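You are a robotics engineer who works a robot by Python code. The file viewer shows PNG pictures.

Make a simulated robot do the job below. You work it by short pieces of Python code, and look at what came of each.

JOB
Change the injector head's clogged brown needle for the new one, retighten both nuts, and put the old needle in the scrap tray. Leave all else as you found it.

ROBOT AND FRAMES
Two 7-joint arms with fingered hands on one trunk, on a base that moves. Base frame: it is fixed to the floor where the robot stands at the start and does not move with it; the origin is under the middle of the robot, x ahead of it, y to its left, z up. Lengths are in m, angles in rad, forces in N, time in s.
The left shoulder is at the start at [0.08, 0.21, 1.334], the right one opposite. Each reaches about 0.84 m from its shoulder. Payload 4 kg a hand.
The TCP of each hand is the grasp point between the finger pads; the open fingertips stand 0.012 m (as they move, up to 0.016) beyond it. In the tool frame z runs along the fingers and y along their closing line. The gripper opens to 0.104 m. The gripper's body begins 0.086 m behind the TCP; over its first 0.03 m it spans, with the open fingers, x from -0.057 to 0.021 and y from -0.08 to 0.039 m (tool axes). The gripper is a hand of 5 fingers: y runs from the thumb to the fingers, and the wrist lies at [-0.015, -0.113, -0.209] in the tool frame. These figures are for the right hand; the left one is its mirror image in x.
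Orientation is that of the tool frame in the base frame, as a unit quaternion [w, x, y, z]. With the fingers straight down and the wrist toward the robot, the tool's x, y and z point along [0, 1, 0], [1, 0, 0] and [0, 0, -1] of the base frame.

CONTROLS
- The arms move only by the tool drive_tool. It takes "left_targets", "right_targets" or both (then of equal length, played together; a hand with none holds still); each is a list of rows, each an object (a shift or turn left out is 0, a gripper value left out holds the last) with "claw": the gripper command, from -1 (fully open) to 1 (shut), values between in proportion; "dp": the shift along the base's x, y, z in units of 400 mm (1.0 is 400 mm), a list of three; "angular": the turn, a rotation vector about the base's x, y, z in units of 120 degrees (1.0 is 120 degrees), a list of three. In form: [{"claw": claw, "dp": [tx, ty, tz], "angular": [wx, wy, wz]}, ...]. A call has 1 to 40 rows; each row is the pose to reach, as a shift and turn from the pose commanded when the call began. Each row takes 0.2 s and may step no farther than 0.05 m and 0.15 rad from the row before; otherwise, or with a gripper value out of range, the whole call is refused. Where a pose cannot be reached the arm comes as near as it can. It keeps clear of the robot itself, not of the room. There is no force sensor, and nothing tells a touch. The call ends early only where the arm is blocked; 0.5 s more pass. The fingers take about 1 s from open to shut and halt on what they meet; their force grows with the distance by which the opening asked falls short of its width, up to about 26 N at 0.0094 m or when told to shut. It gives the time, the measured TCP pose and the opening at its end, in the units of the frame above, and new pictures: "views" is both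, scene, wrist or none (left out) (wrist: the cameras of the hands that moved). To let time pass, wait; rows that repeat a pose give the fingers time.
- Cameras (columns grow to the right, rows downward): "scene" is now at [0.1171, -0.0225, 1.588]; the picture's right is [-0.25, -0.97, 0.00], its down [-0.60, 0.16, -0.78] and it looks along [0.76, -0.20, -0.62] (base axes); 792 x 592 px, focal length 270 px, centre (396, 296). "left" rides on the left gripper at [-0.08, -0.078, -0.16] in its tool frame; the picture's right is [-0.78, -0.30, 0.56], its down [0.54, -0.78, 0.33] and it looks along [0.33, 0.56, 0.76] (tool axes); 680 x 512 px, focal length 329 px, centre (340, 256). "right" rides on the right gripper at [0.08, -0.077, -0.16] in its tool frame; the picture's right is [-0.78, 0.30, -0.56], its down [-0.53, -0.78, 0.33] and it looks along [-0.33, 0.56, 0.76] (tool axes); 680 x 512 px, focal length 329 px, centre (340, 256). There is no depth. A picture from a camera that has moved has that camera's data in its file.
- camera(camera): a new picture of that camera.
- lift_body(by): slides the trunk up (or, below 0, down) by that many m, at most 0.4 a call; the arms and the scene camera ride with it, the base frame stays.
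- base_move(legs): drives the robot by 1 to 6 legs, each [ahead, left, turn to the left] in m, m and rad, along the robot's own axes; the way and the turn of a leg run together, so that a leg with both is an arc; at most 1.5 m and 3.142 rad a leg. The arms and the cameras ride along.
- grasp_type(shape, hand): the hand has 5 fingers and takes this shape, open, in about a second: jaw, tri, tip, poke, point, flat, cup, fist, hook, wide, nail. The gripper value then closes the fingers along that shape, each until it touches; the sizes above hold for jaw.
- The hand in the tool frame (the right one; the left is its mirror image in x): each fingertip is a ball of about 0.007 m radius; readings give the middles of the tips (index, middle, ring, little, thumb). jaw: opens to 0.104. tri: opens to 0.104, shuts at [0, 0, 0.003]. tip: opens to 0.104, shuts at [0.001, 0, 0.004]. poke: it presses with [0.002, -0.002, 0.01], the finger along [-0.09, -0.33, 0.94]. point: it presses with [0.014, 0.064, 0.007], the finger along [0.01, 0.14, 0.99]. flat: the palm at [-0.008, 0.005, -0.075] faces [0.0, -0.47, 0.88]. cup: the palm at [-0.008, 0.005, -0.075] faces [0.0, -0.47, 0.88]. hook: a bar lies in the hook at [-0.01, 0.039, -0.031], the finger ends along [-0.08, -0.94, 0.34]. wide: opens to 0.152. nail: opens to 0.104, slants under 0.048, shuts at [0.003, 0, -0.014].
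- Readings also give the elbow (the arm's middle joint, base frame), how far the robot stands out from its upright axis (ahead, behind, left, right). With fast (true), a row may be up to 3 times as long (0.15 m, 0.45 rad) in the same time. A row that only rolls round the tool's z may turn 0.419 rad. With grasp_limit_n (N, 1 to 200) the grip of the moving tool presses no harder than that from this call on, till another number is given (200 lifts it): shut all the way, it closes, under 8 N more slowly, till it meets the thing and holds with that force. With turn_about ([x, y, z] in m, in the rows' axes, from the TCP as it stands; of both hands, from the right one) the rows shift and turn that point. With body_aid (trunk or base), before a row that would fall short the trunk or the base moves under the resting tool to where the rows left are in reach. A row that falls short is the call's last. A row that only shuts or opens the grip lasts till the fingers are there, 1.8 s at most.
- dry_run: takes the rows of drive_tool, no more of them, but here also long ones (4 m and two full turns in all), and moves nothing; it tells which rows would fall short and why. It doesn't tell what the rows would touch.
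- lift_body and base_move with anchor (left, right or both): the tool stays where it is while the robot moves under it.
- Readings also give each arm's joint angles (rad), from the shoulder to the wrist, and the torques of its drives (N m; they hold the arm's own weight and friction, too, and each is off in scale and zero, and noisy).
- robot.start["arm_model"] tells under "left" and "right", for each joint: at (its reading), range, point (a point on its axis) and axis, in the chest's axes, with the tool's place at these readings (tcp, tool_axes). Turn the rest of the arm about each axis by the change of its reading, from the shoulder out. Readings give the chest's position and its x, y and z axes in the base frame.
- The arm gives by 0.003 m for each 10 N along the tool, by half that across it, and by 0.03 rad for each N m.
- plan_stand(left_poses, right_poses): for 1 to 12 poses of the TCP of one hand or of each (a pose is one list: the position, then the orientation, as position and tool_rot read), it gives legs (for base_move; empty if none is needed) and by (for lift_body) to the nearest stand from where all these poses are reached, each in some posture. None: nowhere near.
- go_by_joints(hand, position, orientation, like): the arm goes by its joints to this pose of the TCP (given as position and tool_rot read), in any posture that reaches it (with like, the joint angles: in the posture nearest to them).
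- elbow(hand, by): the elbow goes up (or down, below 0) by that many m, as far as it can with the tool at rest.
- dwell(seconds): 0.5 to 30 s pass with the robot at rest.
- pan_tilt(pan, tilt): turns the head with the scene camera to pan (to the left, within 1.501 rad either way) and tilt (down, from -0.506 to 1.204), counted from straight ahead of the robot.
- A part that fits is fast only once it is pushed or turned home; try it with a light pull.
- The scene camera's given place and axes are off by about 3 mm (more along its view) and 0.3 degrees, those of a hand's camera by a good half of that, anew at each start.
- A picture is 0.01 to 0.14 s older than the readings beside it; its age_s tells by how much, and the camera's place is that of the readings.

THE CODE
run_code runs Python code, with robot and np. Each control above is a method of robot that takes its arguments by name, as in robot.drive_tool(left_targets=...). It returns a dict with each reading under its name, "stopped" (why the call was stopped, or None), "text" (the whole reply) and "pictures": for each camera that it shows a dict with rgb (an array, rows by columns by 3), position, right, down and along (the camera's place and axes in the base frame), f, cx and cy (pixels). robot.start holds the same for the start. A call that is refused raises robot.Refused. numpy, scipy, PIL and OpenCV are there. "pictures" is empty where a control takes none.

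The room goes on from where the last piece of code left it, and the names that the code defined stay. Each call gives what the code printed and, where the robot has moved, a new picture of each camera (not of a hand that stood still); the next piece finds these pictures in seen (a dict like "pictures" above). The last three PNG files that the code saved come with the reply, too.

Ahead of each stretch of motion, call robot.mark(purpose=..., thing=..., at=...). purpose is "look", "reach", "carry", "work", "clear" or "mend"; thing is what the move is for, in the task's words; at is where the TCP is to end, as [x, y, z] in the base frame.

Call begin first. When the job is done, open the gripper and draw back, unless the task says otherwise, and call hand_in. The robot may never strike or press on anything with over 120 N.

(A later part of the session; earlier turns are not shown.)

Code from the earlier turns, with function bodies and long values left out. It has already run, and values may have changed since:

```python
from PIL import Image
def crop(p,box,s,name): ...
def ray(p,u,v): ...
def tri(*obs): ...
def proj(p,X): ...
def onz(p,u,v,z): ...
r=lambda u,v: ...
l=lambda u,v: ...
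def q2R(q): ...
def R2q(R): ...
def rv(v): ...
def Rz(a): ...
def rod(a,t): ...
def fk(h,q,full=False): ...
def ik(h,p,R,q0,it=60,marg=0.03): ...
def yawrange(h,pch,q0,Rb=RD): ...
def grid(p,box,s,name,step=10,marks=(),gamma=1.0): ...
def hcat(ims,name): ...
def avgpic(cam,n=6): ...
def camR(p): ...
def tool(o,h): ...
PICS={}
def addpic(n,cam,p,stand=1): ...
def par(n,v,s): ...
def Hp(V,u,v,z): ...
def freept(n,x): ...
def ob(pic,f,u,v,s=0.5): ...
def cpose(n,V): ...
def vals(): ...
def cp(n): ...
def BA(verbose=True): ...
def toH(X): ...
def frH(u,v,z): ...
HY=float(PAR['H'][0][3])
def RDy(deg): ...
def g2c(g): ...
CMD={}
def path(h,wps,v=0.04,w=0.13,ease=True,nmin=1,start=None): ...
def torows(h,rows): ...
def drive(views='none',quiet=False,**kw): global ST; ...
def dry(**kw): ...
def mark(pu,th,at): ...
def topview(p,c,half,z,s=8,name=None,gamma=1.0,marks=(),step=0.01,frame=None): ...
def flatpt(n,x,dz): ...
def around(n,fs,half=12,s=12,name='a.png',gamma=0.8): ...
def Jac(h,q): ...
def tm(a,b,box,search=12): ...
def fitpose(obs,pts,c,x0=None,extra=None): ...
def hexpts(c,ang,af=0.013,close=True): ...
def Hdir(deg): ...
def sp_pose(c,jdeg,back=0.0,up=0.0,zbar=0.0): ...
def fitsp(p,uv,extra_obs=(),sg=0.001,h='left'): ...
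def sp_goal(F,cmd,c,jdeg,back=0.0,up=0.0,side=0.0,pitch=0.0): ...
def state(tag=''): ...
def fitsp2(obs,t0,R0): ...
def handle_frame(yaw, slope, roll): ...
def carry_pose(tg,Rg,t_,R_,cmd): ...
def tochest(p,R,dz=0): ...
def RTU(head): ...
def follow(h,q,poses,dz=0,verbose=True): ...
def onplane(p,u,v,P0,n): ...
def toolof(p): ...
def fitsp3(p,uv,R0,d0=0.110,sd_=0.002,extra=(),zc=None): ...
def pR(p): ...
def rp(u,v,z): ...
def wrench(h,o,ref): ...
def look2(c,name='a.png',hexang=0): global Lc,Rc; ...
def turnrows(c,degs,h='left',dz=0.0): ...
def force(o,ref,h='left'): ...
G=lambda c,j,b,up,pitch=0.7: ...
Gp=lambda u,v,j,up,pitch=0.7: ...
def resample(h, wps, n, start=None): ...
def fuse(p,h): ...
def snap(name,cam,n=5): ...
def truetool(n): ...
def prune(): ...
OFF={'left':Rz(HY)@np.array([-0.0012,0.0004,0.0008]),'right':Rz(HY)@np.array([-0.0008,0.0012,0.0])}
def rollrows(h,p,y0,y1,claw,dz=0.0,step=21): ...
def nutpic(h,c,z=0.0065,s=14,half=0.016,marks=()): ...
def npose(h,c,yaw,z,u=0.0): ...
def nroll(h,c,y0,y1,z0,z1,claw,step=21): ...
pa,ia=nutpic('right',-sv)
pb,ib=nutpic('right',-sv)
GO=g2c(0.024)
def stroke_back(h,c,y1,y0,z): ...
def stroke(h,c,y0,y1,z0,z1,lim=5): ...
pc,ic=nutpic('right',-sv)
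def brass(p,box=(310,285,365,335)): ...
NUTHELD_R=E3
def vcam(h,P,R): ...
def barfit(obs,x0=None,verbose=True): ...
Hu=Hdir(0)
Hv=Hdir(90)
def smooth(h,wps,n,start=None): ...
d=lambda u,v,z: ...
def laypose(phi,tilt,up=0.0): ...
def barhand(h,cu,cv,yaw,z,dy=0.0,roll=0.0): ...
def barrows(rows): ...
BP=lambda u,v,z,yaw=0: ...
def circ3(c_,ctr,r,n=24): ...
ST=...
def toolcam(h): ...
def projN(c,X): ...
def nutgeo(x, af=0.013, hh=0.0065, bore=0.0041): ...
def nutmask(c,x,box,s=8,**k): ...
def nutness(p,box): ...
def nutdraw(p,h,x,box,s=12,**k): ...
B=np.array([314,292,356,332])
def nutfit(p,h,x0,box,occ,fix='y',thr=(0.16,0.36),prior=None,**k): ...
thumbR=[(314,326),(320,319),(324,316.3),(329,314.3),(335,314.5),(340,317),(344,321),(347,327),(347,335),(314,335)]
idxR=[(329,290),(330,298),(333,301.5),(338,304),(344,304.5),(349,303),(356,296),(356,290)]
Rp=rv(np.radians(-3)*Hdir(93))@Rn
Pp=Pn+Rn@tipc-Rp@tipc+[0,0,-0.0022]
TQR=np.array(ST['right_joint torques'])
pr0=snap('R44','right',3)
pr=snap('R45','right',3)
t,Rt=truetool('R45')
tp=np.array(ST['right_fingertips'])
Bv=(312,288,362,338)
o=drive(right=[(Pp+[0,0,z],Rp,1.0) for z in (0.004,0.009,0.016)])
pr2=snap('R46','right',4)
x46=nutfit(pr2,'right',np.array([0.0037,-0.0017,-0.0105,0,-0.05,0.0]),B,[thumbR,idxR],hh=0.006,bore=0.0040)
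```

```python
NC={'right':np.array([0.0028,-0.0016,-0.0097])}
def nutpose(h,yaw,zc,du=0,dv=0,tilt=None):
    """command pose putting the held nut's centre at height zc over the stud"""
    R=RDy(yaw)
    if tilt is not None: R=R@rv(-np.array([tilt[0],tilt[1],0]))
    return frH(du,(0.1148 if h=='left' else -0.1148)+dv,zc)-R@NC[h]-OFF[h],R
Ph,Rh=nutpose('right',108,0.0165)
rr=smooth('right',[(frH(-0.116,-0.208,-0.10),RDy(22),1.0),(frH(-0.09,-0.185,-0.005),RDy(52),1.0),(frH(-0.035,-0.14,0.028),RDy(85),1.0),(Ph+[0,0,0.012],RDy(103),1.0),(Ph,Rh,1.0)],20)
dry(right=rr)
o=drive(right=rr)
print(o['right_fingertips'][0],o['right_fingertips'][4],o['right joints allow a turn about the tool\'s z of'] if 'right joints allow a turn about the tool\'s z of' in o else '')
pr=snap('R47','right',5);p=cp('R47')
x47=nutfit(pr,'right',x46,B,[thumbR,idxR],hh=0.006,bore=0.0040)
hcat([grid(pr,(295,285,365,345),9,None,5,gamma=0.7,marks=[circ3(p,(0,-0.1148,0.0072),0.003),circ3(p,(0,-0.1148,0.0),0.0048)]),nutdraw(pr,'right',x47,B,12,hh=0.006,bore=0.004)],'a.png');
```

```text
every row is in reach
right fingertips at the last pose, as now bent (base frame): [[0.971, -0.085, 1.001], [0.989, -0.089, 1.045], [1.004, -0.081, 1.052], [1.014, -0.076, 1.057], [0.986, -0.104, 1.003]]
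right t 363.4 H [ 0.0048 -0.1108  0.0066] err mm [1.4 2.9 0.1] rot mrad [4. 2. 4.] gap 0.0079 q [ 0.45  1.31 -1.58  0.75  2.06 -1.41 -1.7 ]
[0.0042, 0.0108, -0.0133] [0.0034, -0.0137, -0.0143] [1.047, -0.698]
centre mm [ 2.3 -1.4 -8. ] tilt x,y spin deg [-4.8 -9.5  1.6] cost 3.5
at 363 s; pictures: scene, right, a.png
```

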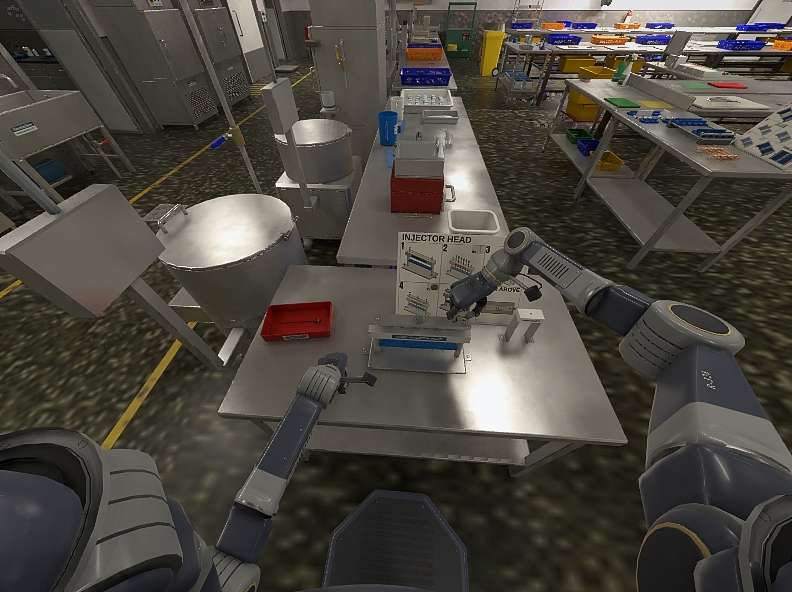

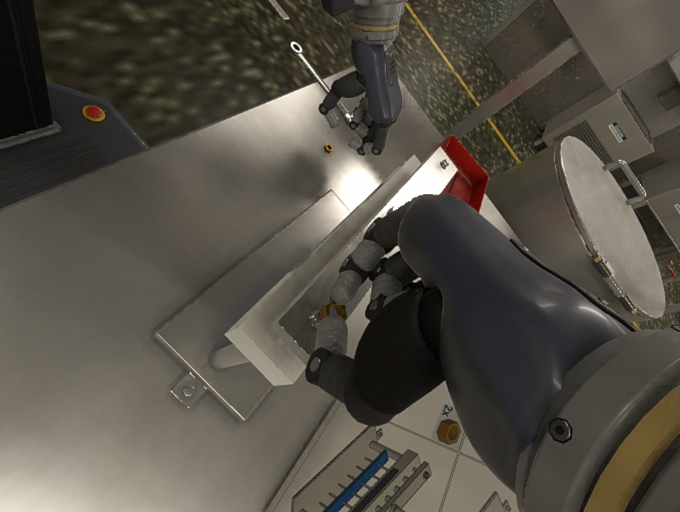

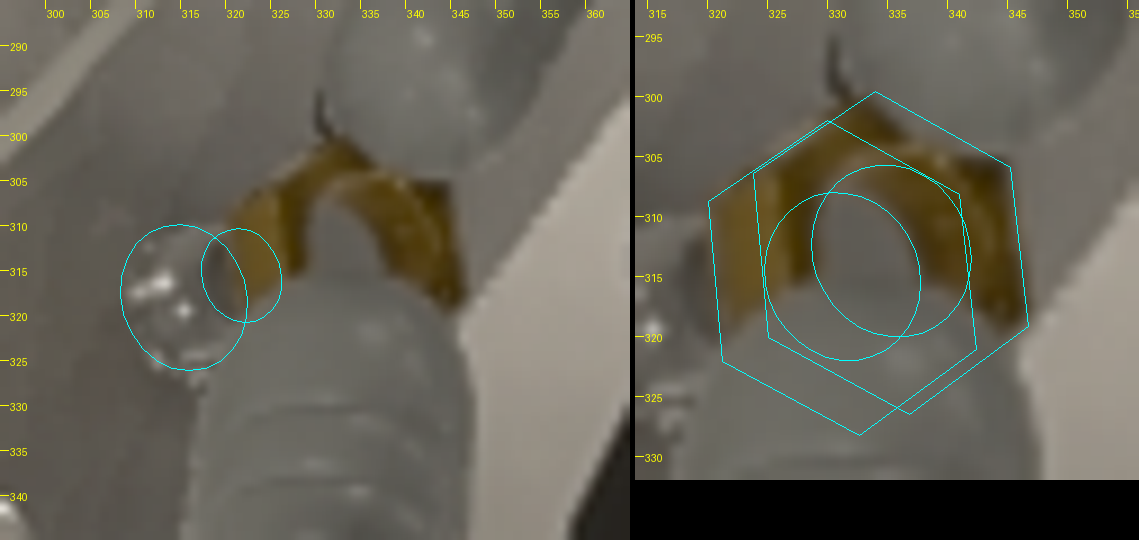

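```python
t,Rt=truetool('R47');print('nut centre',toH(t+Rt@x47[:3]))
P,R,c=CMD['right'];TILT=np.array([x47[3],x47[4],0])*0.9
R1=RDy(108)@rv(-TILT);dR=R1@R.T
tn=frH(0,-0.1148,0.0072+0.003+0.002)-dR@Rt@x47[:3]
P1=P+(tn-t)
rr=path('right',[(P1,R1,1.0)],w=0.09,nmin=2,ease=False);dry(right=rr)
o=drive(right=rr)
pr=snap('R48','right',5);p=cp('R48');t,Rt=truetool('R48')
x48=nutfit(pr,'right',x47,B,[thumbR,idxR],hh=0.006,bore=0.0040)
print('nut centre',toH(t+Rt@x48[:3]),'axis',np.degrees(Rz(-HY)@Rt@rv(np.r_[x48[3:5],0])@[0,0,1]).round(1))
hcat([grid(pr,(295,285,365,345),9,None,5,gamma=0.7,marks=[circ3(p,(0,-0.1148,0.0072),0.003),circ3(p,(0,-0.1148,0.0),0.0048)]),nutdraw(pr,'right',x48,B,12,hh=0.006,bore=0.004)],'a.png');
```

```text
nut centre [ 0.0026 -0.1127  0.0142]
every row is in reach
right fingertips at the last pose, as now bent (base frame): [[0.97, -0.087, 0.999], [0.991, -0.085, 1.041], [1.006, -0.076, 1.046], [1.017, -0.07, 1.049], [0.984, -0.105, 1.002]]
right t 365.0 H [-0.0001 -0.1145  0.0055] err mm [0.1 2.3 1.3] rot mrad [ 0. -5.  2.] gap 0.0079 q [ 0.32  1.34 -1.64  0.6   2.06 -1.51 -1.64]
centre mm [ 2.3 -1.3 -8.2] tilt x,y spin deg [-2.3 -5.2  0.2] cost 5.4
nut centre [-0.0004 -0.1158  0.0135] axis [ -2.3  -2.9 -57.2]
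at 365 s; pictures: scene, right, a.png
```

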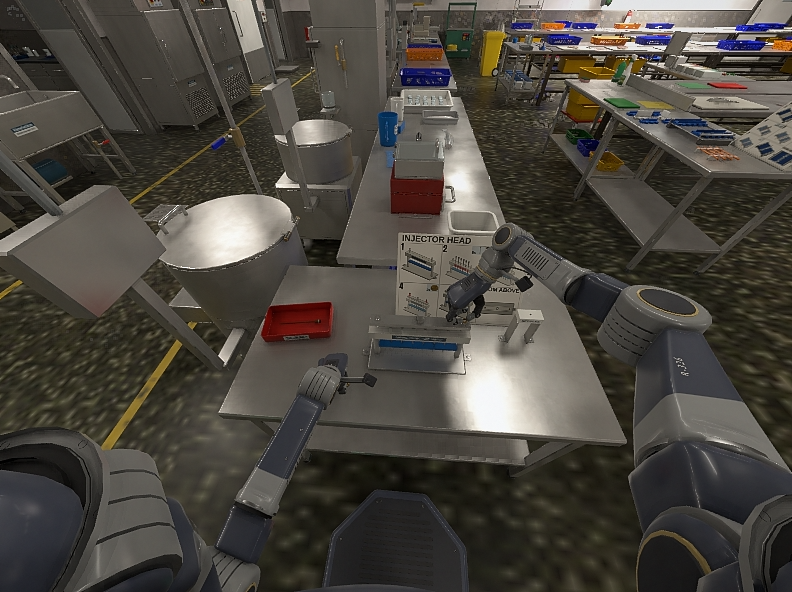

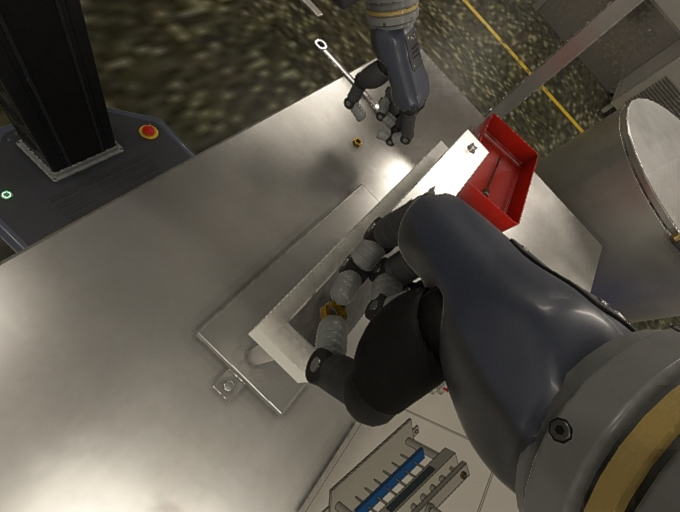

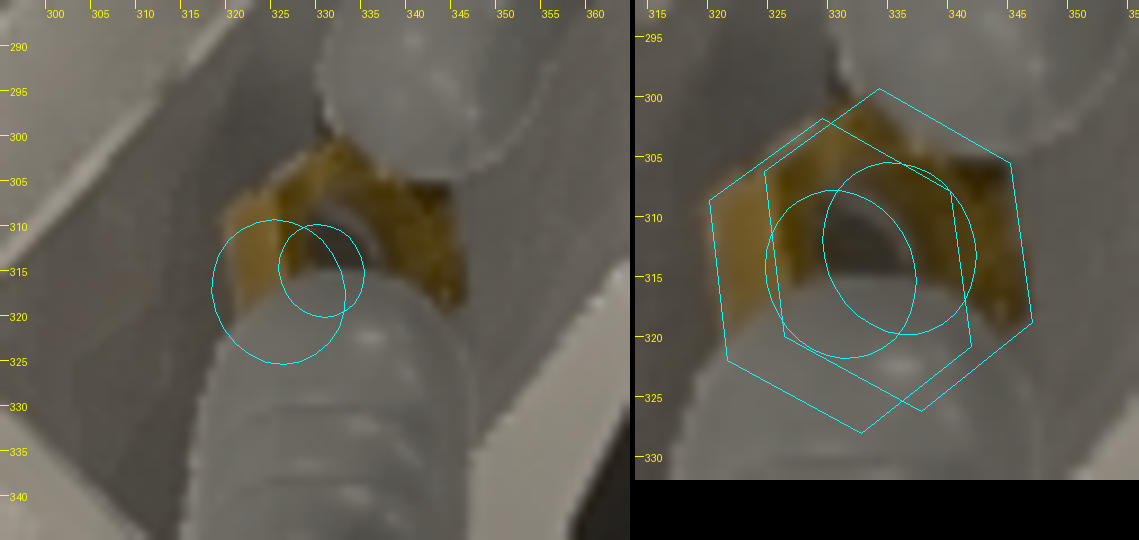

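```python
P,R,c=CMD['right'];P1=P+0.0004*Hu+0.0011*Hv;TQR=np.array(ST['right_joint torques'])
o=drive(right=[(P1+[0,0,-z],R,1.0) for z in (0.0015,0.0035,0.0055,0.007)])
pr=snap('R49','right',5);p=cp('R49');t,Rt=truetool('R49')
print(o['right_fingertips'][0],o['right_fingertips'][4],force(o,TQR,'right'))
x49=nutfit(pr,'right',x48,B,[thumbR,idxR],hh=0.006,bore=0.0040)
print('nut centre',toH(t+Rt@x49[:3]),'axis',np.degrees(Rz(-HY)@Rt@rv(np.r_[x49[3:5],0])@[0,0,1]).round(1))
hcat([grid(pr,(295,285,365,345),9,None,5,gamma=0.7,marks=[circ3(p,(0,-0.1148,0.0072),0.003),circ3(p,(0,-0.1148,0.0),0.0048)]),grid(pr,B,12,None,5,gamma=0.7)],'a.png');
```

```text
right t 366.0 H [-0.0005 -0.1135 -0.0002] err mm [-0.8  2.2  2.6] rot mrad [ 2. -3.  2.] gap 0.008 q [ 0.32  1.33 -1.64  0.58  2.05 -1.51 -1.65]
[0.0032, 0.0102, -0.014] [0.0032, -0.0141, -0.015] [-1.2  0.7 -4.5]
centre mm [ 1.4 -1.3 -7.5] tilt x,y spin deg [ 4.1 -5.   2.8] cost 4.3
nut centre [-0.0005 -0.1147  0.0069] axis [ -0.5  -8.9 -56.6]
at 366 s; pictures: scene, right, a.png
```

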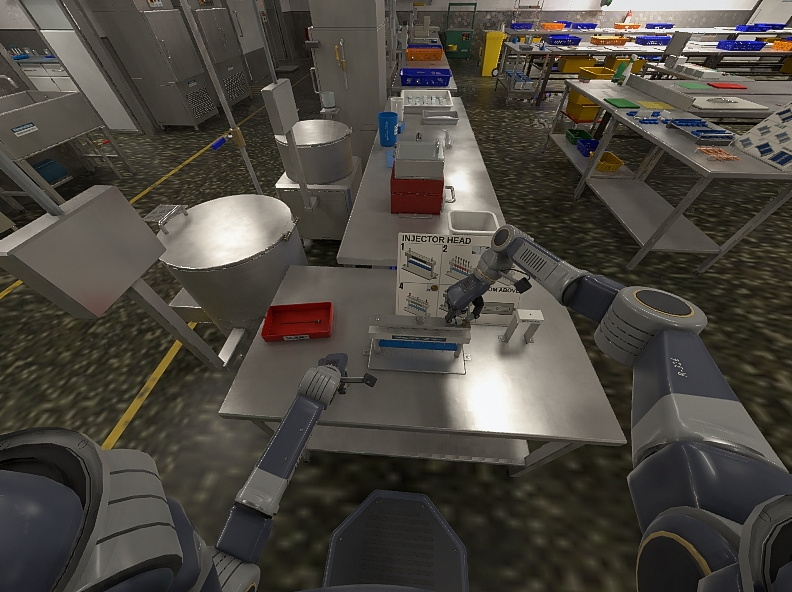

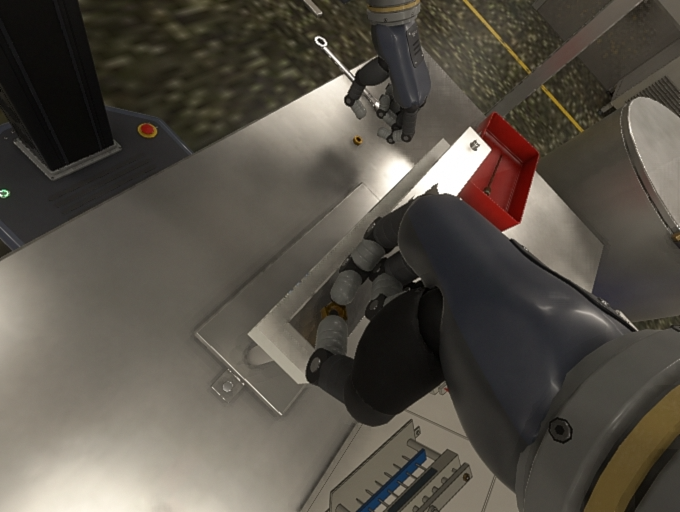

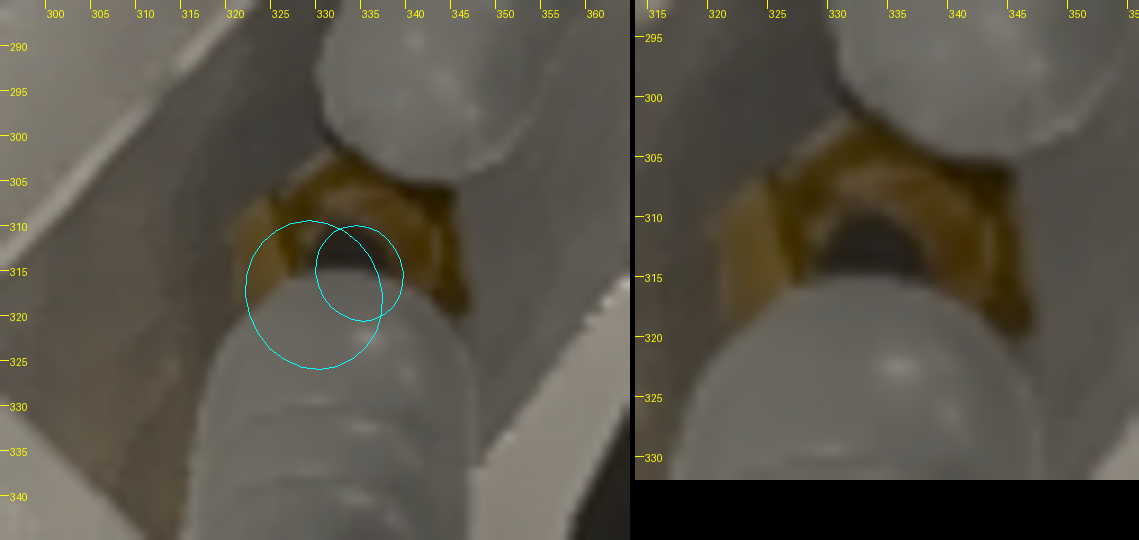

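```python
P,R,c=CMD['right'];NCr=np.array([0.0022,-0.0014,-0.0085])
C0=toH(P+R@NCr);C1=toH(frH(0,-0.1148,0)-OFF['right']);print(C0,C1)
def startrows(h,y0,y1,yend,T0,C0,C1,nc,n):
    fr=np.r_[0.5,np.ones(n-2),0.5];fr=np.cumsum(fr)/fr.sum();rows=[]
    for f in fr:
        y=y0+(y1-y0)*f;b=min(1,abs(y-y0)/abs(yend-y0))
        R_=RDy(y)@rv(-T0*(1-b));Cc=np.r_[C0[:2]*(1-b)+C1[:2]*b,C0[2]-0.00125*abs(y-y0)/360]
        rows.append((frH(*Cc)-R_@nc,R_,1.0))
    return rows
mark('work','right nut',frH(0,-0.1148,-0.006))
rr=startrows('right',108,0,0,TILT,C0,C1,NCr,15);dry(right=rr)
o=drive(right=rr)
pr=snap('R50','right',5);p=cp('R50');t,Rt=truetool('R50')
print(o['right_fingertips'][0],o['right_fingertips'][4],o['right_joint torques'])
x50=nutfit(pr,'right',x48,B,[thumbR,idxR],hh=0.006,bore=0.0040)
print('nut centre',toH(t+Rt@x50[:3]),'axis',np.degrees(Rz(-HY)@Rt@rv(np.r_[x50[3:5],0])@[0,0,1]).round(1))
hcat([grid(pr,(295,285,365,345),9,None,5,gamma=0.7,marks=[circ3(p,(0,-0.1148,0.0072),0.003),circ3(p,(0,-0.1148,0.0),0.0048)]),grid(pr,B,12,None,5,gamma=0.7)],'a.png');
```

```text
[-0.0004 -0.1167  0.006 ] [ 0.0012 -0.1161 -0.0003]
every row is in reach
right fingertips at the last pose, as now bent (base frame): [[0.989, -0.089, 0.993], [0.98, -0.104, 1.036], [0.983, -0.121, 1.043], [0.985, -0.132, 1.048], [0.967, -0.097, 0.994]]
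right t 369.4 H [ 0.0011 -0.1169 -0.0012] err mm [-1.5  1.4  1.6] rot mrad [ 0. -7. -3.] gap 0.0085 q [ 0.65  1.43 -1.96  1.6   0.71 -0.93  1.35]
[0.0038, 0.0113, -0.0131] [0.0018, -0.0133, -0.0155] [-0.49, 8.69, 3.79, 0.06, -0.4, 0.35, -0.02]
centre mm [  2.   -1.3 -10.2] tilt x,y spin deg [14.6 -0.4  1.5] cost 10.7
nut centre [-0.001  -0.115   0.0092] axis [-14.   -0.3 -55.6]
at 369 s; pictures: scene, right, a.png
```

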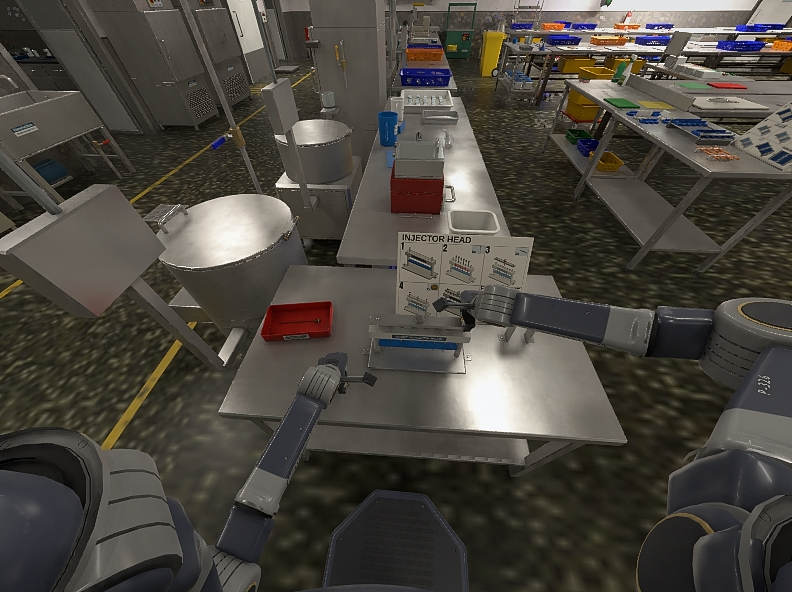

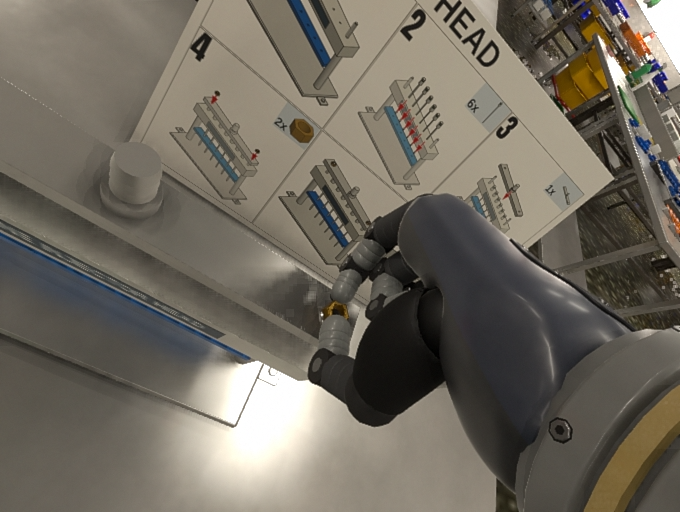

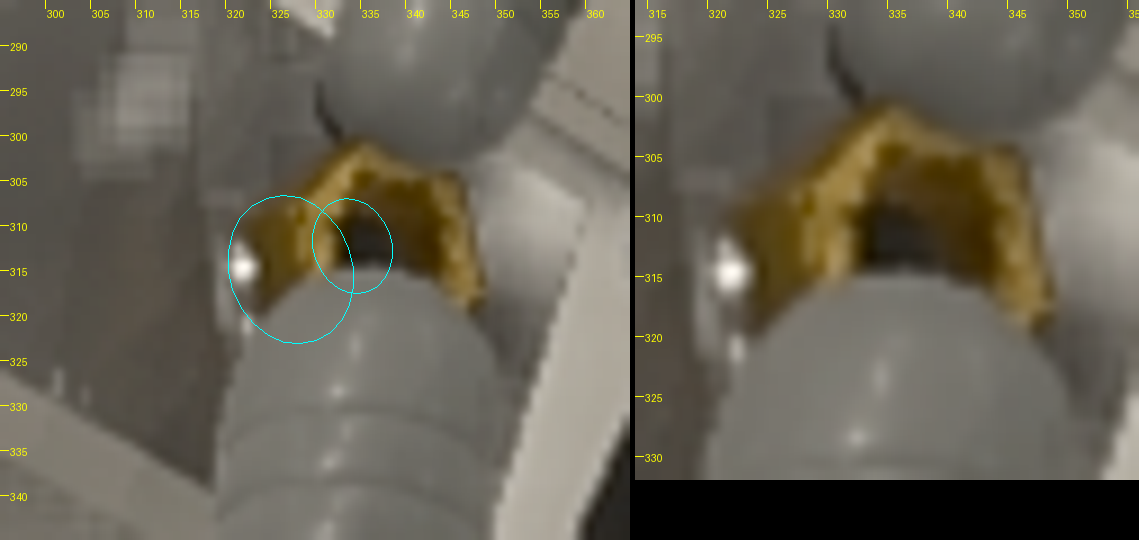

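```python
P,R,c=CMD['right'];C0=toH(P+R@NCr)
rr=startrows('right',0,-126,-126,np.zeros(3),C0,C0,NCr,8);dry(right=rr)
o=drive(right=rr);T0=np.array(o['right_joint torques'])
pr=snap('R51','right',4);p=cp('R51');t,Rt=truetool('R51')
print(o['right_fingertips'][0],o['right_fingertips'][4],o['right_joint torques'])
P,R,c=CMD['right']
o=drive(right=[(P+[0,0,0.002],R,1.0),(P+[0,0,0.0035],R,1.0)])
print(o['right_fingertips'][0],o['right_fingertips'][4],force(o,T0,'right'))
pr2=snap('R52','right',4);p2=cp('R52')
hcat([grid(pr,(295,285,365,345),9,None,5,gamma=0.7,marks=[circ3(p,(0,-0.1148,0.0072),0.003),circ3(p,(0,-0.1148,0.0),0.0048)]),grid(pr2,(295,285,365,345),9,None,5,gamma=0.7,marks=[circ3(p2,(0,-0.1148,0.0072),0.003),circ3(p2,(0,-0.1148,0.0),0.0048)])],'a.png');
```

```text
every row is in reach
right fingertips at the last pose, as now bent (base frame): [[0.977, -0.106, 0.992], [0.97, -0.089, 1.036], [0.955, -0.082, 1.043], [0.945, -0.076, 1.048], [0.983, -0.083, 0.995]]
right t 371.4 H [-0.0019 -0.1148 -0.0011] err mm [-0.5  1.1  2.2] rot mrad [-5. -2. -1.] gap 0.0086 q [-0.05  1.25 -1.37  0.53  0.98 -1.99  2.74]
[0.0038, 0.0113, -0.0131] [0.0018, -0.0133, -0.0155] [-1.01, 10.05, 1.56, 0.53, 0.31, -0.08, -0.2]
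right t 372.1 H [-0.0032 -0.1156 -0.0008] err mm [-1.8  0.3 -1. ] rot mrad [-5. -2. -1.] gap 0.0079 q [-0.04  1.25 -1.37  0.55  0.99 -2.    2.74]
[0.0038, 0.0113, -0.0131] [0.0018, -0.0133, -0.0155] [-0.2  0.3  4.3]
at 372 s; pictures: scene, right, a.png
```

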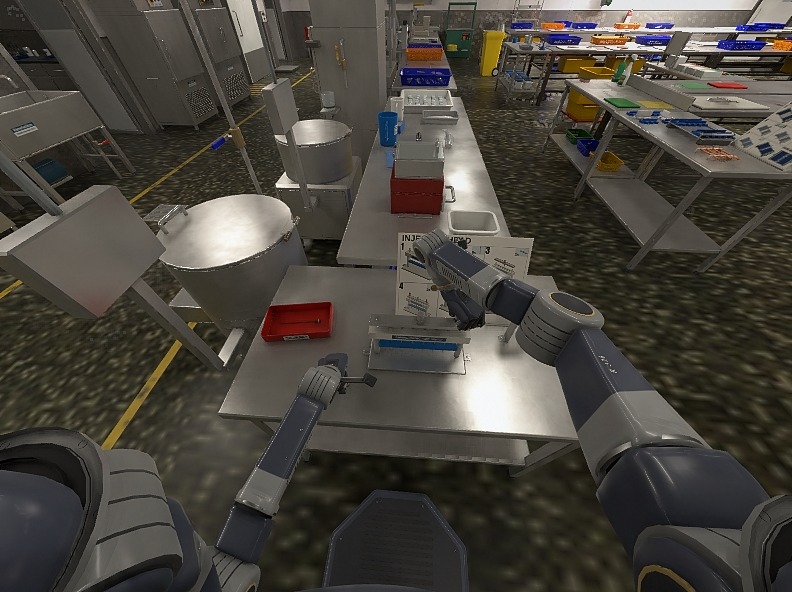

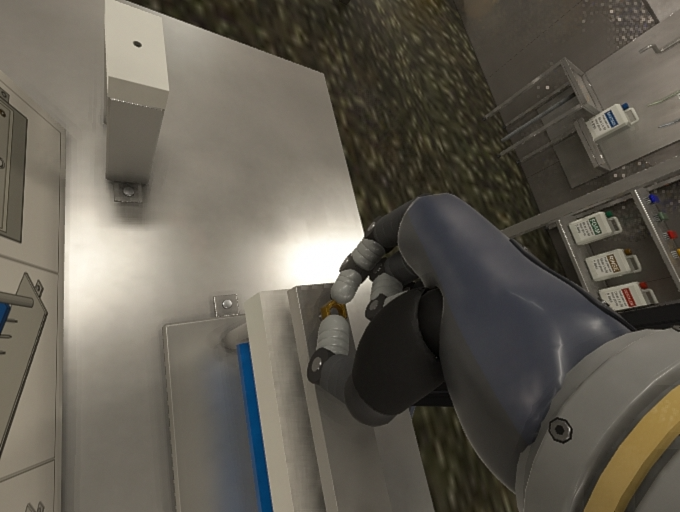

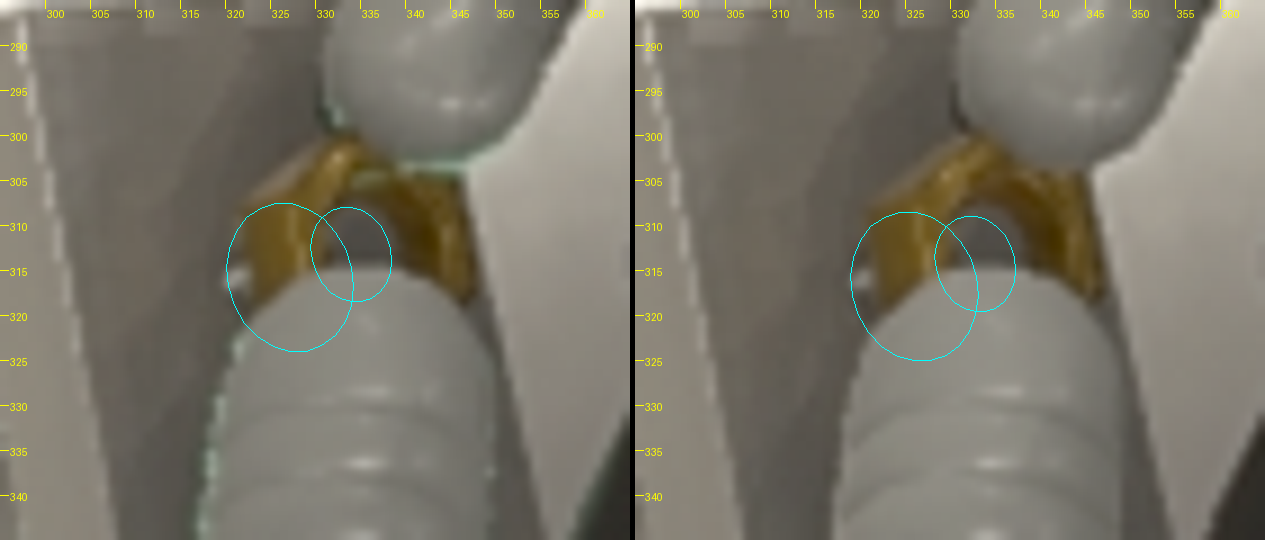

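```python
P,R,c=CMD['right']
o=drive(right=[(P+[0,0,0.0025],R,1.0)])
print(o['right_fingertips'][0],o['right_fingertips'][4],force(o,T0,'right'))
pr3=snap('R53','right',4);p3=cp('R53')
print(tm(pr2,pr3,(215,293,238,316),6),tm(pr2,pr3,(245,285,300,330),6))
hcat([grid(pr2,(295,285,365,345),9,None,5,gamma=0.7),grid(pr3,(295,285,365,345),9,None,5,gamma=0.7,marks=[circ3(p3,(0,-0.1148,0.0072),0.003),circ3(p3,(0,-0.1148,0.0),0.0048)])],'a.png');
```

```text
right t 372.6 H [-0.0027 -0.1146  0.0015] err mm [-1.3  1.3 -1.2] rot mrad [-7.  4. -1.] gap 0.0075 q [-0.04  1.25 -1.37  0.55  0.99 -2.    2.74]
[0.0038, 0.0099, -0.0126] [0.002, -0.0128, -0.0148] [2.2 1.2 7.1]
(array([-1.02,  0.12]), 0.89) (array([-1.94,  0.56]), 0.98)
at 373 s; pictures: scene, a.png
```

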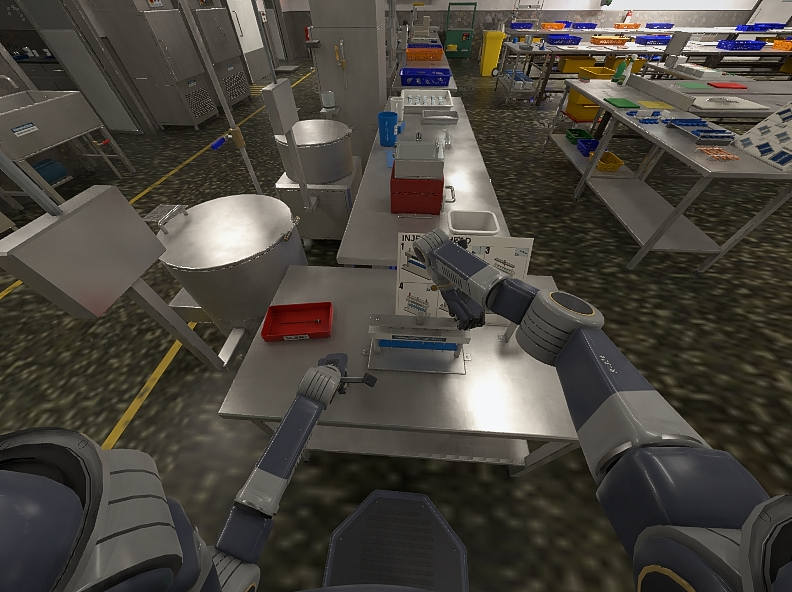

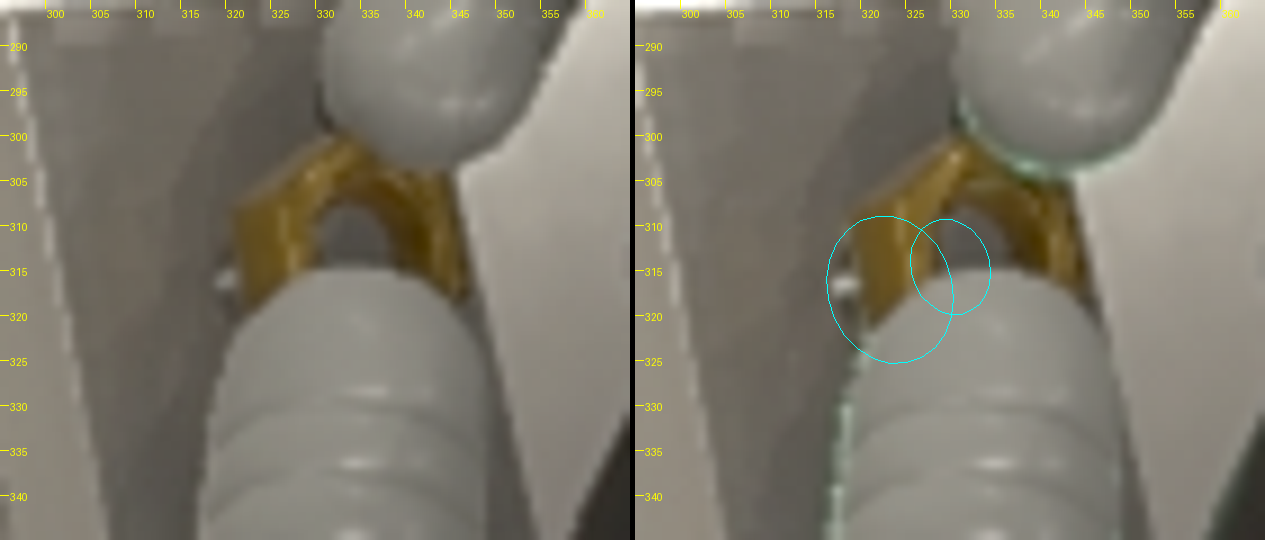

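```python
cR=-0.1148
P,R,c=CMD['right']
o=drive(right=[(P+[0,0,-0.002],R,GO)],quiet=True)
o=drive(right=nroll('right',cR,-126,111,-0.001,-0.005,GO,step=23))
pa=snap('R54','right',3)
o=stroke('right',cR,111,-129,-0.005,-0.0056)
pb=snap('R55','right',3)
o=stroke_back('right',cR,-129,111,-0.0056)
pc=snap('R56','right',3)
o=stroke('right',cR,111,-129,-0.0056,-0.0062)
pd=snap('R57','right',3)
Bv=(312,285,362,335)
hcat([grid(p_,Bv,6.6,None,5,gamma=0.7) for p_ in(pa,pb,pc,pd)],'a.png');
```

```text
Traceback (most recent call last):
  File "code164", line 4, in <module>
    o=drive(right=nroll('right',cR,-126,111,-0.001,-0.005,GO,step=23))
  File "code10", line 31, in drive
    o=robot.drive_tool(views=views,**{h+'_targets':torows(h,r_) for h,r_ in hs.items()},**kw)
Refused: row 1 steps farther than a row can; nothing moved
at 374 s; pictures: scene, right
```

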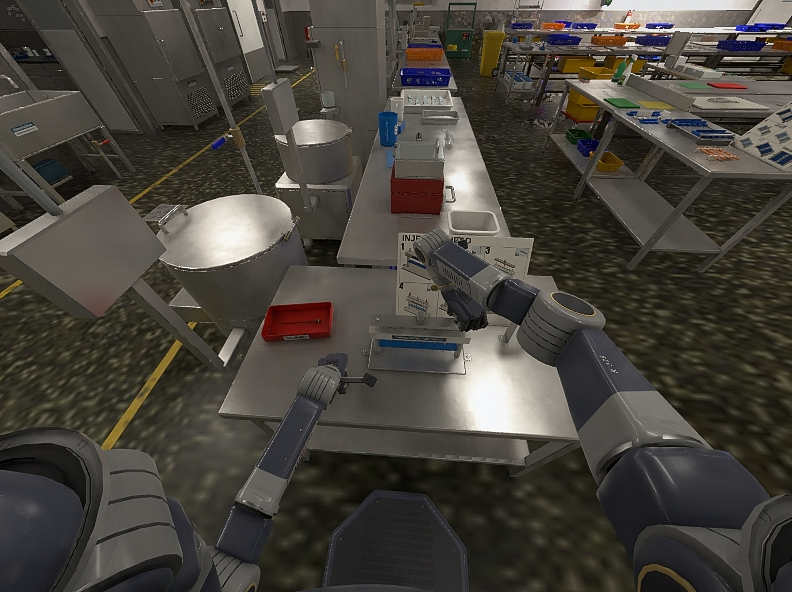

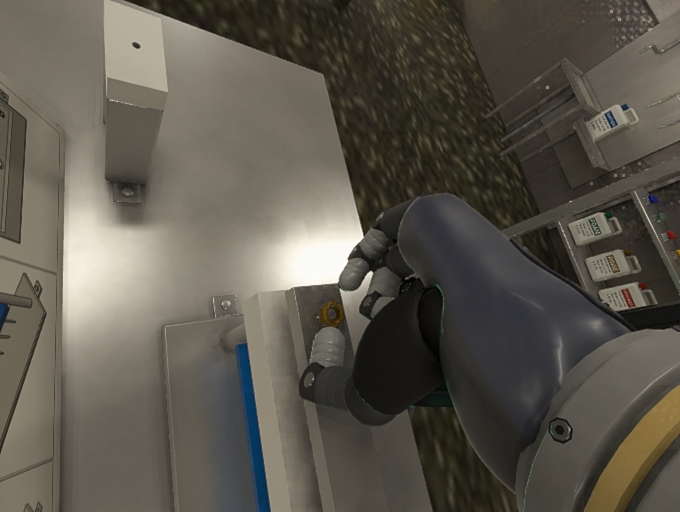

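```python
o=drive(right=[(*npose('right',cR,-118,-0.003),GO)]+nroll('right',cR,-118,111,-0.003,-0.005,GO,step=23))
pa=snap('R54','right',3)
o=stroke('right',cR,111,-129,-0.005,-0.0056)
pb=snap('R55','right',3)
o=stroke_back('right',cR,-129,111,-0.0056)
pc=snap('R56','right',3)
o=stroke('right',cR,111,-129,-0.0056,-0.0062)
pd=snap('R57','right',3)
Bv=(312,285,362,335)
hcat([grid(p_,Bv,6.6,None,5,gamma=0.7) for p_ in(pa,pb,pc,pd)],'a.png');
```

```text
right t 378.3 H [ 0.0027 -0.1103 -0.0056] err mm [-1.   4.1 -0.3] rot mrad [ 2. -4.  0.] gap 0.0255 q [ 0.42  1.25 -1.49  0.7   1.95 -1.46 -1.75]
  shut: gap 0.0081 tips [0.0033, 0.0095, -0.0144] [0.0026, -0.0147, -0.0152] t 380.2
right t 383.4 H [-0.0031 -0.1126 -0.006 ] err mm [-1.5  2.2 -0.1] rot mrad [ 0.  9. -9.] gap 0.0081 q [-0.08  1.23 -1.22  0.48  0.87 -2.02  2.74]
  end tips [0.0028, 0.0107, -0.0128] [0.0028, -0.0128, -0.0151] [-1.58, 12.91, 2.19, 1.66, 0.19, -0.15, -0.11]
right t 389.5 H [ 0.0024 -0.114  -0.007 ] err mm [-1.3  0.4 -1.1] rot mrad [ 4. -2. -6.] gap 0.0245 q [ 0.42  1.25 -1.51  0.7   1.97 -1.45 -1.76]
  shut: gap 0.0095 tips [0.0041, 0.0115, -0.0142] [0.0026, -0.0128, -0.016] t 391.0
right t 394.2 H [-0.0021 -0.1138 -0.0056] err mm [-0.5  0.9  0.9] rot mrad [-6.  1. -3.] gap 0.0083 q [-0.08  1.21 -1.18  0.48  0.82 -2.02  2.73]
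  end tips [0.0028, 0.0107, -0.0127] [0.0031, -0.013, -0.015] [-1.01, 12.14, 1.84, 1.48, 0.18, 0.03, -0.14]
at 394 s; pictures: scene, right, a.png
```

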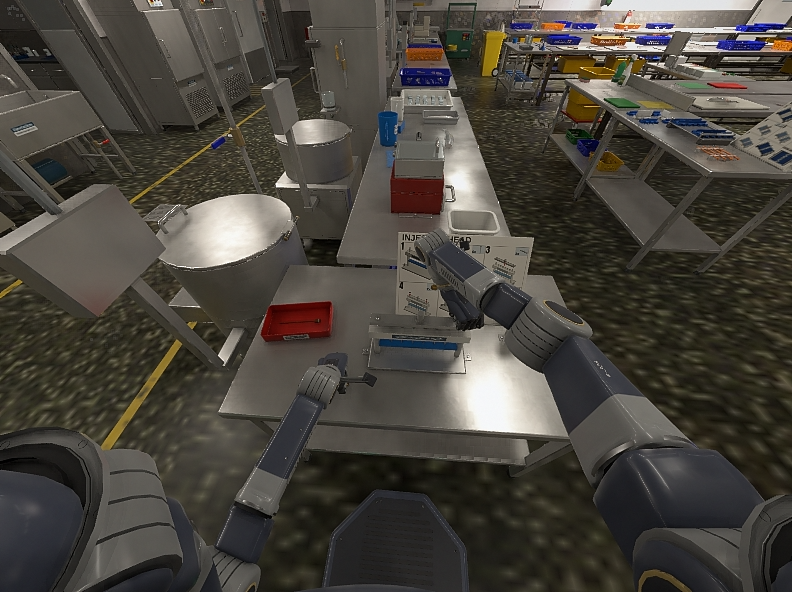

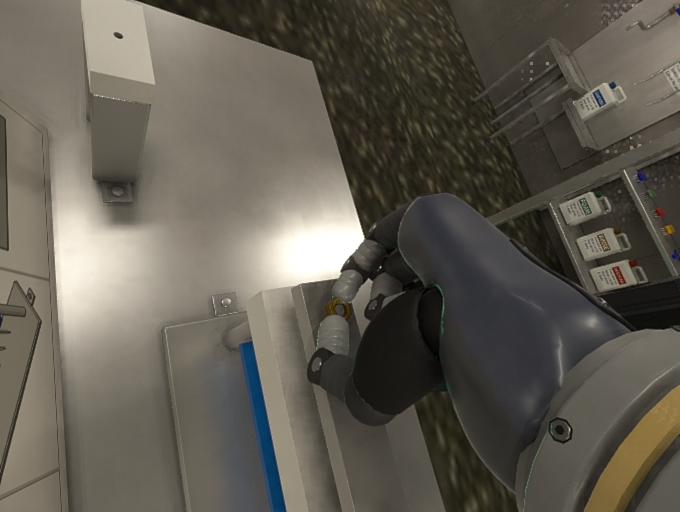

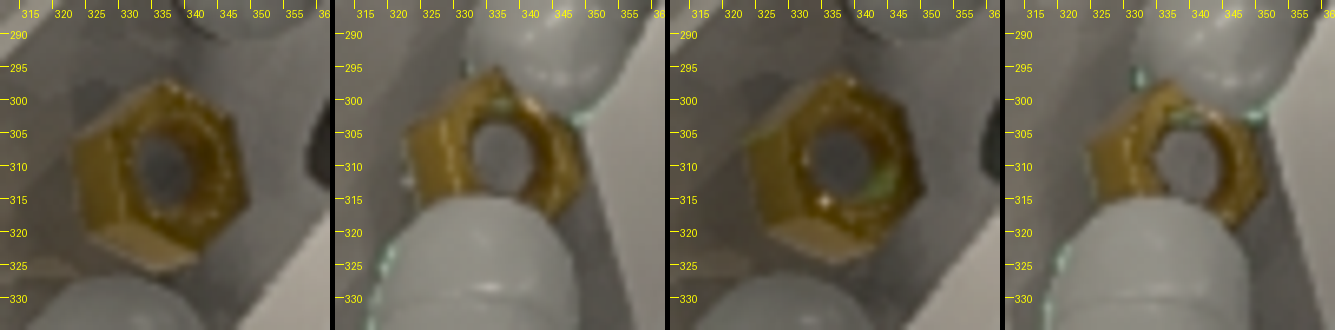

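```python
ims=[]
for k,(z0,z1) in enumerate([(-0.0062,-0.0065),(-0.0065,-0.0066)]):
    o=stroke_back('right',cR,-129,111,z0);ims.append(snap('R58_%d'%k,'right',3))
    o=stroke('right',cR,111,-129,z0,z1);ims.append(snap('R59_%d'%k,'right',3))
hcat([grid(p_,Bv,6.6,None,5,gamma=0.7) for p_ in ims],'a.png')
hcat([grid(PICS[n][1],Bv,6.6,None,5,gamma=0.7) for n in ('R8','R9','N1','N2')],'b.png');
```

```text
right t 399.1 H [ 0.0031 -0.1119 -0.0064] err mm [-0.7  2.5  0.1] rot mrad [14. -2. -4.] gap 0.0248 q [ 0.42  1.26 -1.53  0.7   2.   -1.45 -1.77]
  shut: gap 0.0086 tips [0.004, 0.0097, -0.0124] [0.0018, -0.0145, -0.0147] t 401.0
right t 404.3 H [ 0.0002 -0.1176 -0.0062] err mm [ 1.7 -2.8  0.6] rot mrad [-9. -4. -7.] gap 0.0085 q [-0.08  1.21 -1.19  0.47  0.82 -2.01  2.73]
  end tips [0.0039, 0.0074, -0.0144] [0.0044, -0.0136, -0.0162] [-2.84, 11.69, 2.51, 2.48, 1.0, -0.24, -0.28]
right t 409.9 H [ 0.0254 -0.1118 -0.0071] err mm [21.6  2.5 -0.3] rot mrad [  3. -26. -40.] gap 0.0217 q [ 0.42  1.27 -1.52  0.69  1.99 -1.41 -1.75]
  shut: gap 0.0124 tips [0.0028, 0.0124, -0.0142] [0.0024, -0.014, -0.016] t 411.2
right t 414.4 H [-0.0009 -0.1142 -0.0051] err mm [0.7 0.5 1.8] rot mrad [-8. -2. -5.] gap 0.0089 q [-0.08  1.22 -1.23  0.48  0.86 -2.02  2.74]
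  end tips [0.0038, 0.0111, -0.0137] [0.0031, -0.0121, -0.0153] [-0.84, 11.64, 2.05, 2.12, 0.33, 0.12, -0.12]
at 414 s; pictures: scene, a.png, b.png
```

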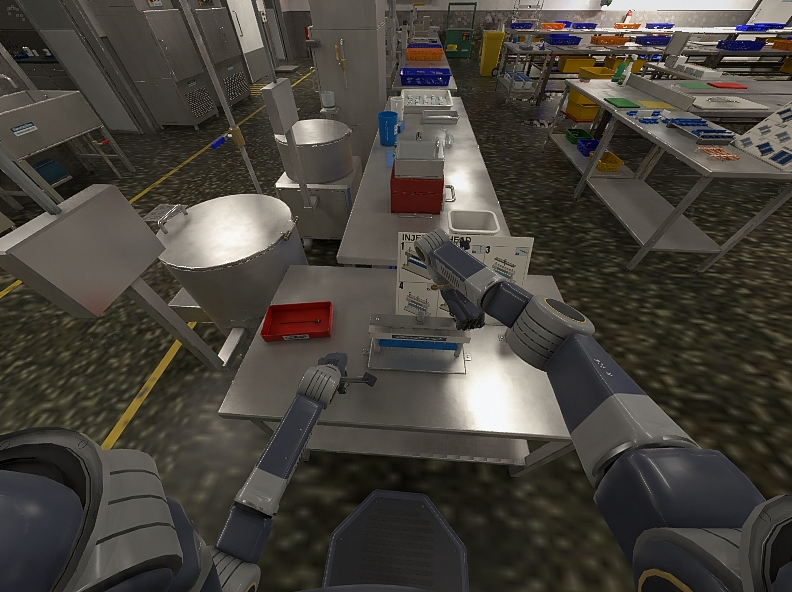

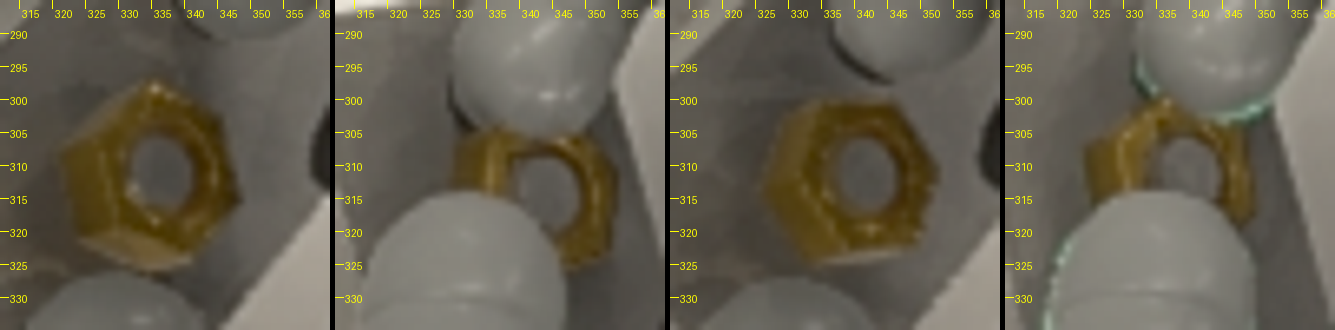

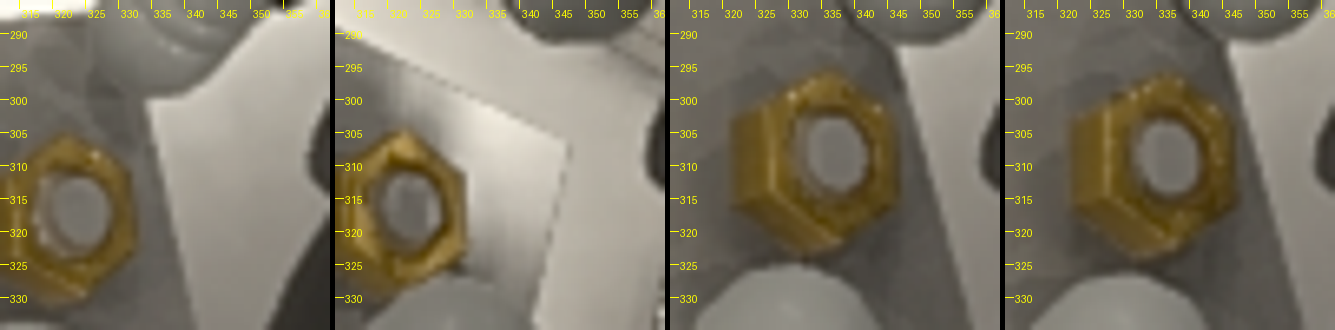

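```python
for n in ('R56','R58_0','R58_1','R59_0','R59_1'):
    pp=PICS[n][1];print(n,toH(pp['tool'][0]),toH(np.array(pp['position'])),pp.get('age_s'))
ps=snap('S70','scene',6)
print(tm(PICS['S66'][1],ps,(366,345,400,375),6),tm(PICS['S66'][1],ps,(258,298,338,344),6),tm(PICS['S66'][1],ps,(500,305,545,345),6),tm(PICS['S66'][1],ps,(150,190,300,260),6))
print(ST['text'])
Image.fromarray(PICS['R58_1'][1]['rgb']).save('a.png');Image.fromarray(PICS['R58_0'][1]['rgb']).save('b.png')
pl=snap('L78','left',4)
hcat([grid(PICS[n][1],(318,290,358,330),8,None,5,gamma=0.7) for n in ('R58_0','R58_1','N1','N2')],'c.png');
```

```text
R56 [ 0.0024 -0.114  -0.007 ] [-0.0446 -0.2152  0.153 ] 0.043
R58_0 [ 0.0031 -0.1119 -0.0064] [-0.0448 -0.2153  0.1526] 0.044
R58_1 [ 0.0254 -0.1118 -0.0071] [-0.0385 -0.2139  0.1543] 0.015
R59_0 [ 0.0002 -0.1176 -0.0062] [ 0.11   -0.1071  0.1534] 0.019
R59_1 [-0.0009 -0.1142 -0.0051] [ 0.1094 -0.103   0.1548] 0.028
(array([0.03, 0.02]), 0.86) (array([-6,  1]), -1) (array([-6, -3]), -1) (array([0.1, 0.1]), 0.99)
time: 414.4
left_position: [0.779, 0.1816, 0.8302]
left_tool_rot: [0.0, 0.537, 0.844, -0.002]
left_finger_gap: 0.0268
left_shape: nail
left_fingertips: [[-0.0016, 0.0209, -0.0135], [0.0088, -0.0031, -0.0467], [0.0252, -0.0082, -0.0556], [0.0354, -0.0073, -0.0617], [-0.0022, -0.0212, -0.0147]]
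left_joint angles: [-0.737, -0.143, 0.527, 1.632, -0.195, -0.911, 0.459]
left_joint torques: [-0.2, 2.63, 0.77, 6.34, -0.33, 0.69, 0.02]
left_elbow: [0.3637, 0.1244, 1.0411]
right_position: [0.9781, -0.0941, 0.9765]
right_tool_rot: [0.003, 0.981, -0.192, 0.003]
right_finger_gap: 0.0089
right_shape: nail
right_fingertips: [[0.0038, 0.0111, -0.0137], [-0.0097, -0.003, -0.0567], [-0.0252, -0.0053, -0.0638], [-0.0372, -0.0057, -0.069], [0.0031, -0.0121, -0.0153]]
right_joint angles: [-0.075, 1.222, -1.227, 0.482, 0.859, -2.016, 2.742]
right_joint torques: [-0.84, 11.64, 2.05, 2.12, 0.33, 0.12, -0.12]
right_elbow: [0.8154, -0.2131, 1.2248]
right joints allow a turn about the tool's z of: [0.349, -2.793]
trunk travel left (down, up): [-0.709, 0.131]
robot x, y, heading: [0.4095, -0.1156, 0.289]
stands out: [0.669, 0.27, 0.301, 0.281]
chest position: [0.4117, -0.1147, 1.3339]
chest axes: [[0.959, 0.2833, -0.0024], [-0.2833, 0.959, 0.0], [0.0023, 0.0007, 1.0]]
head pan, tilt: [0.079, 0.85]
at 414 s; pictures: a.png, b.png, c.png
```

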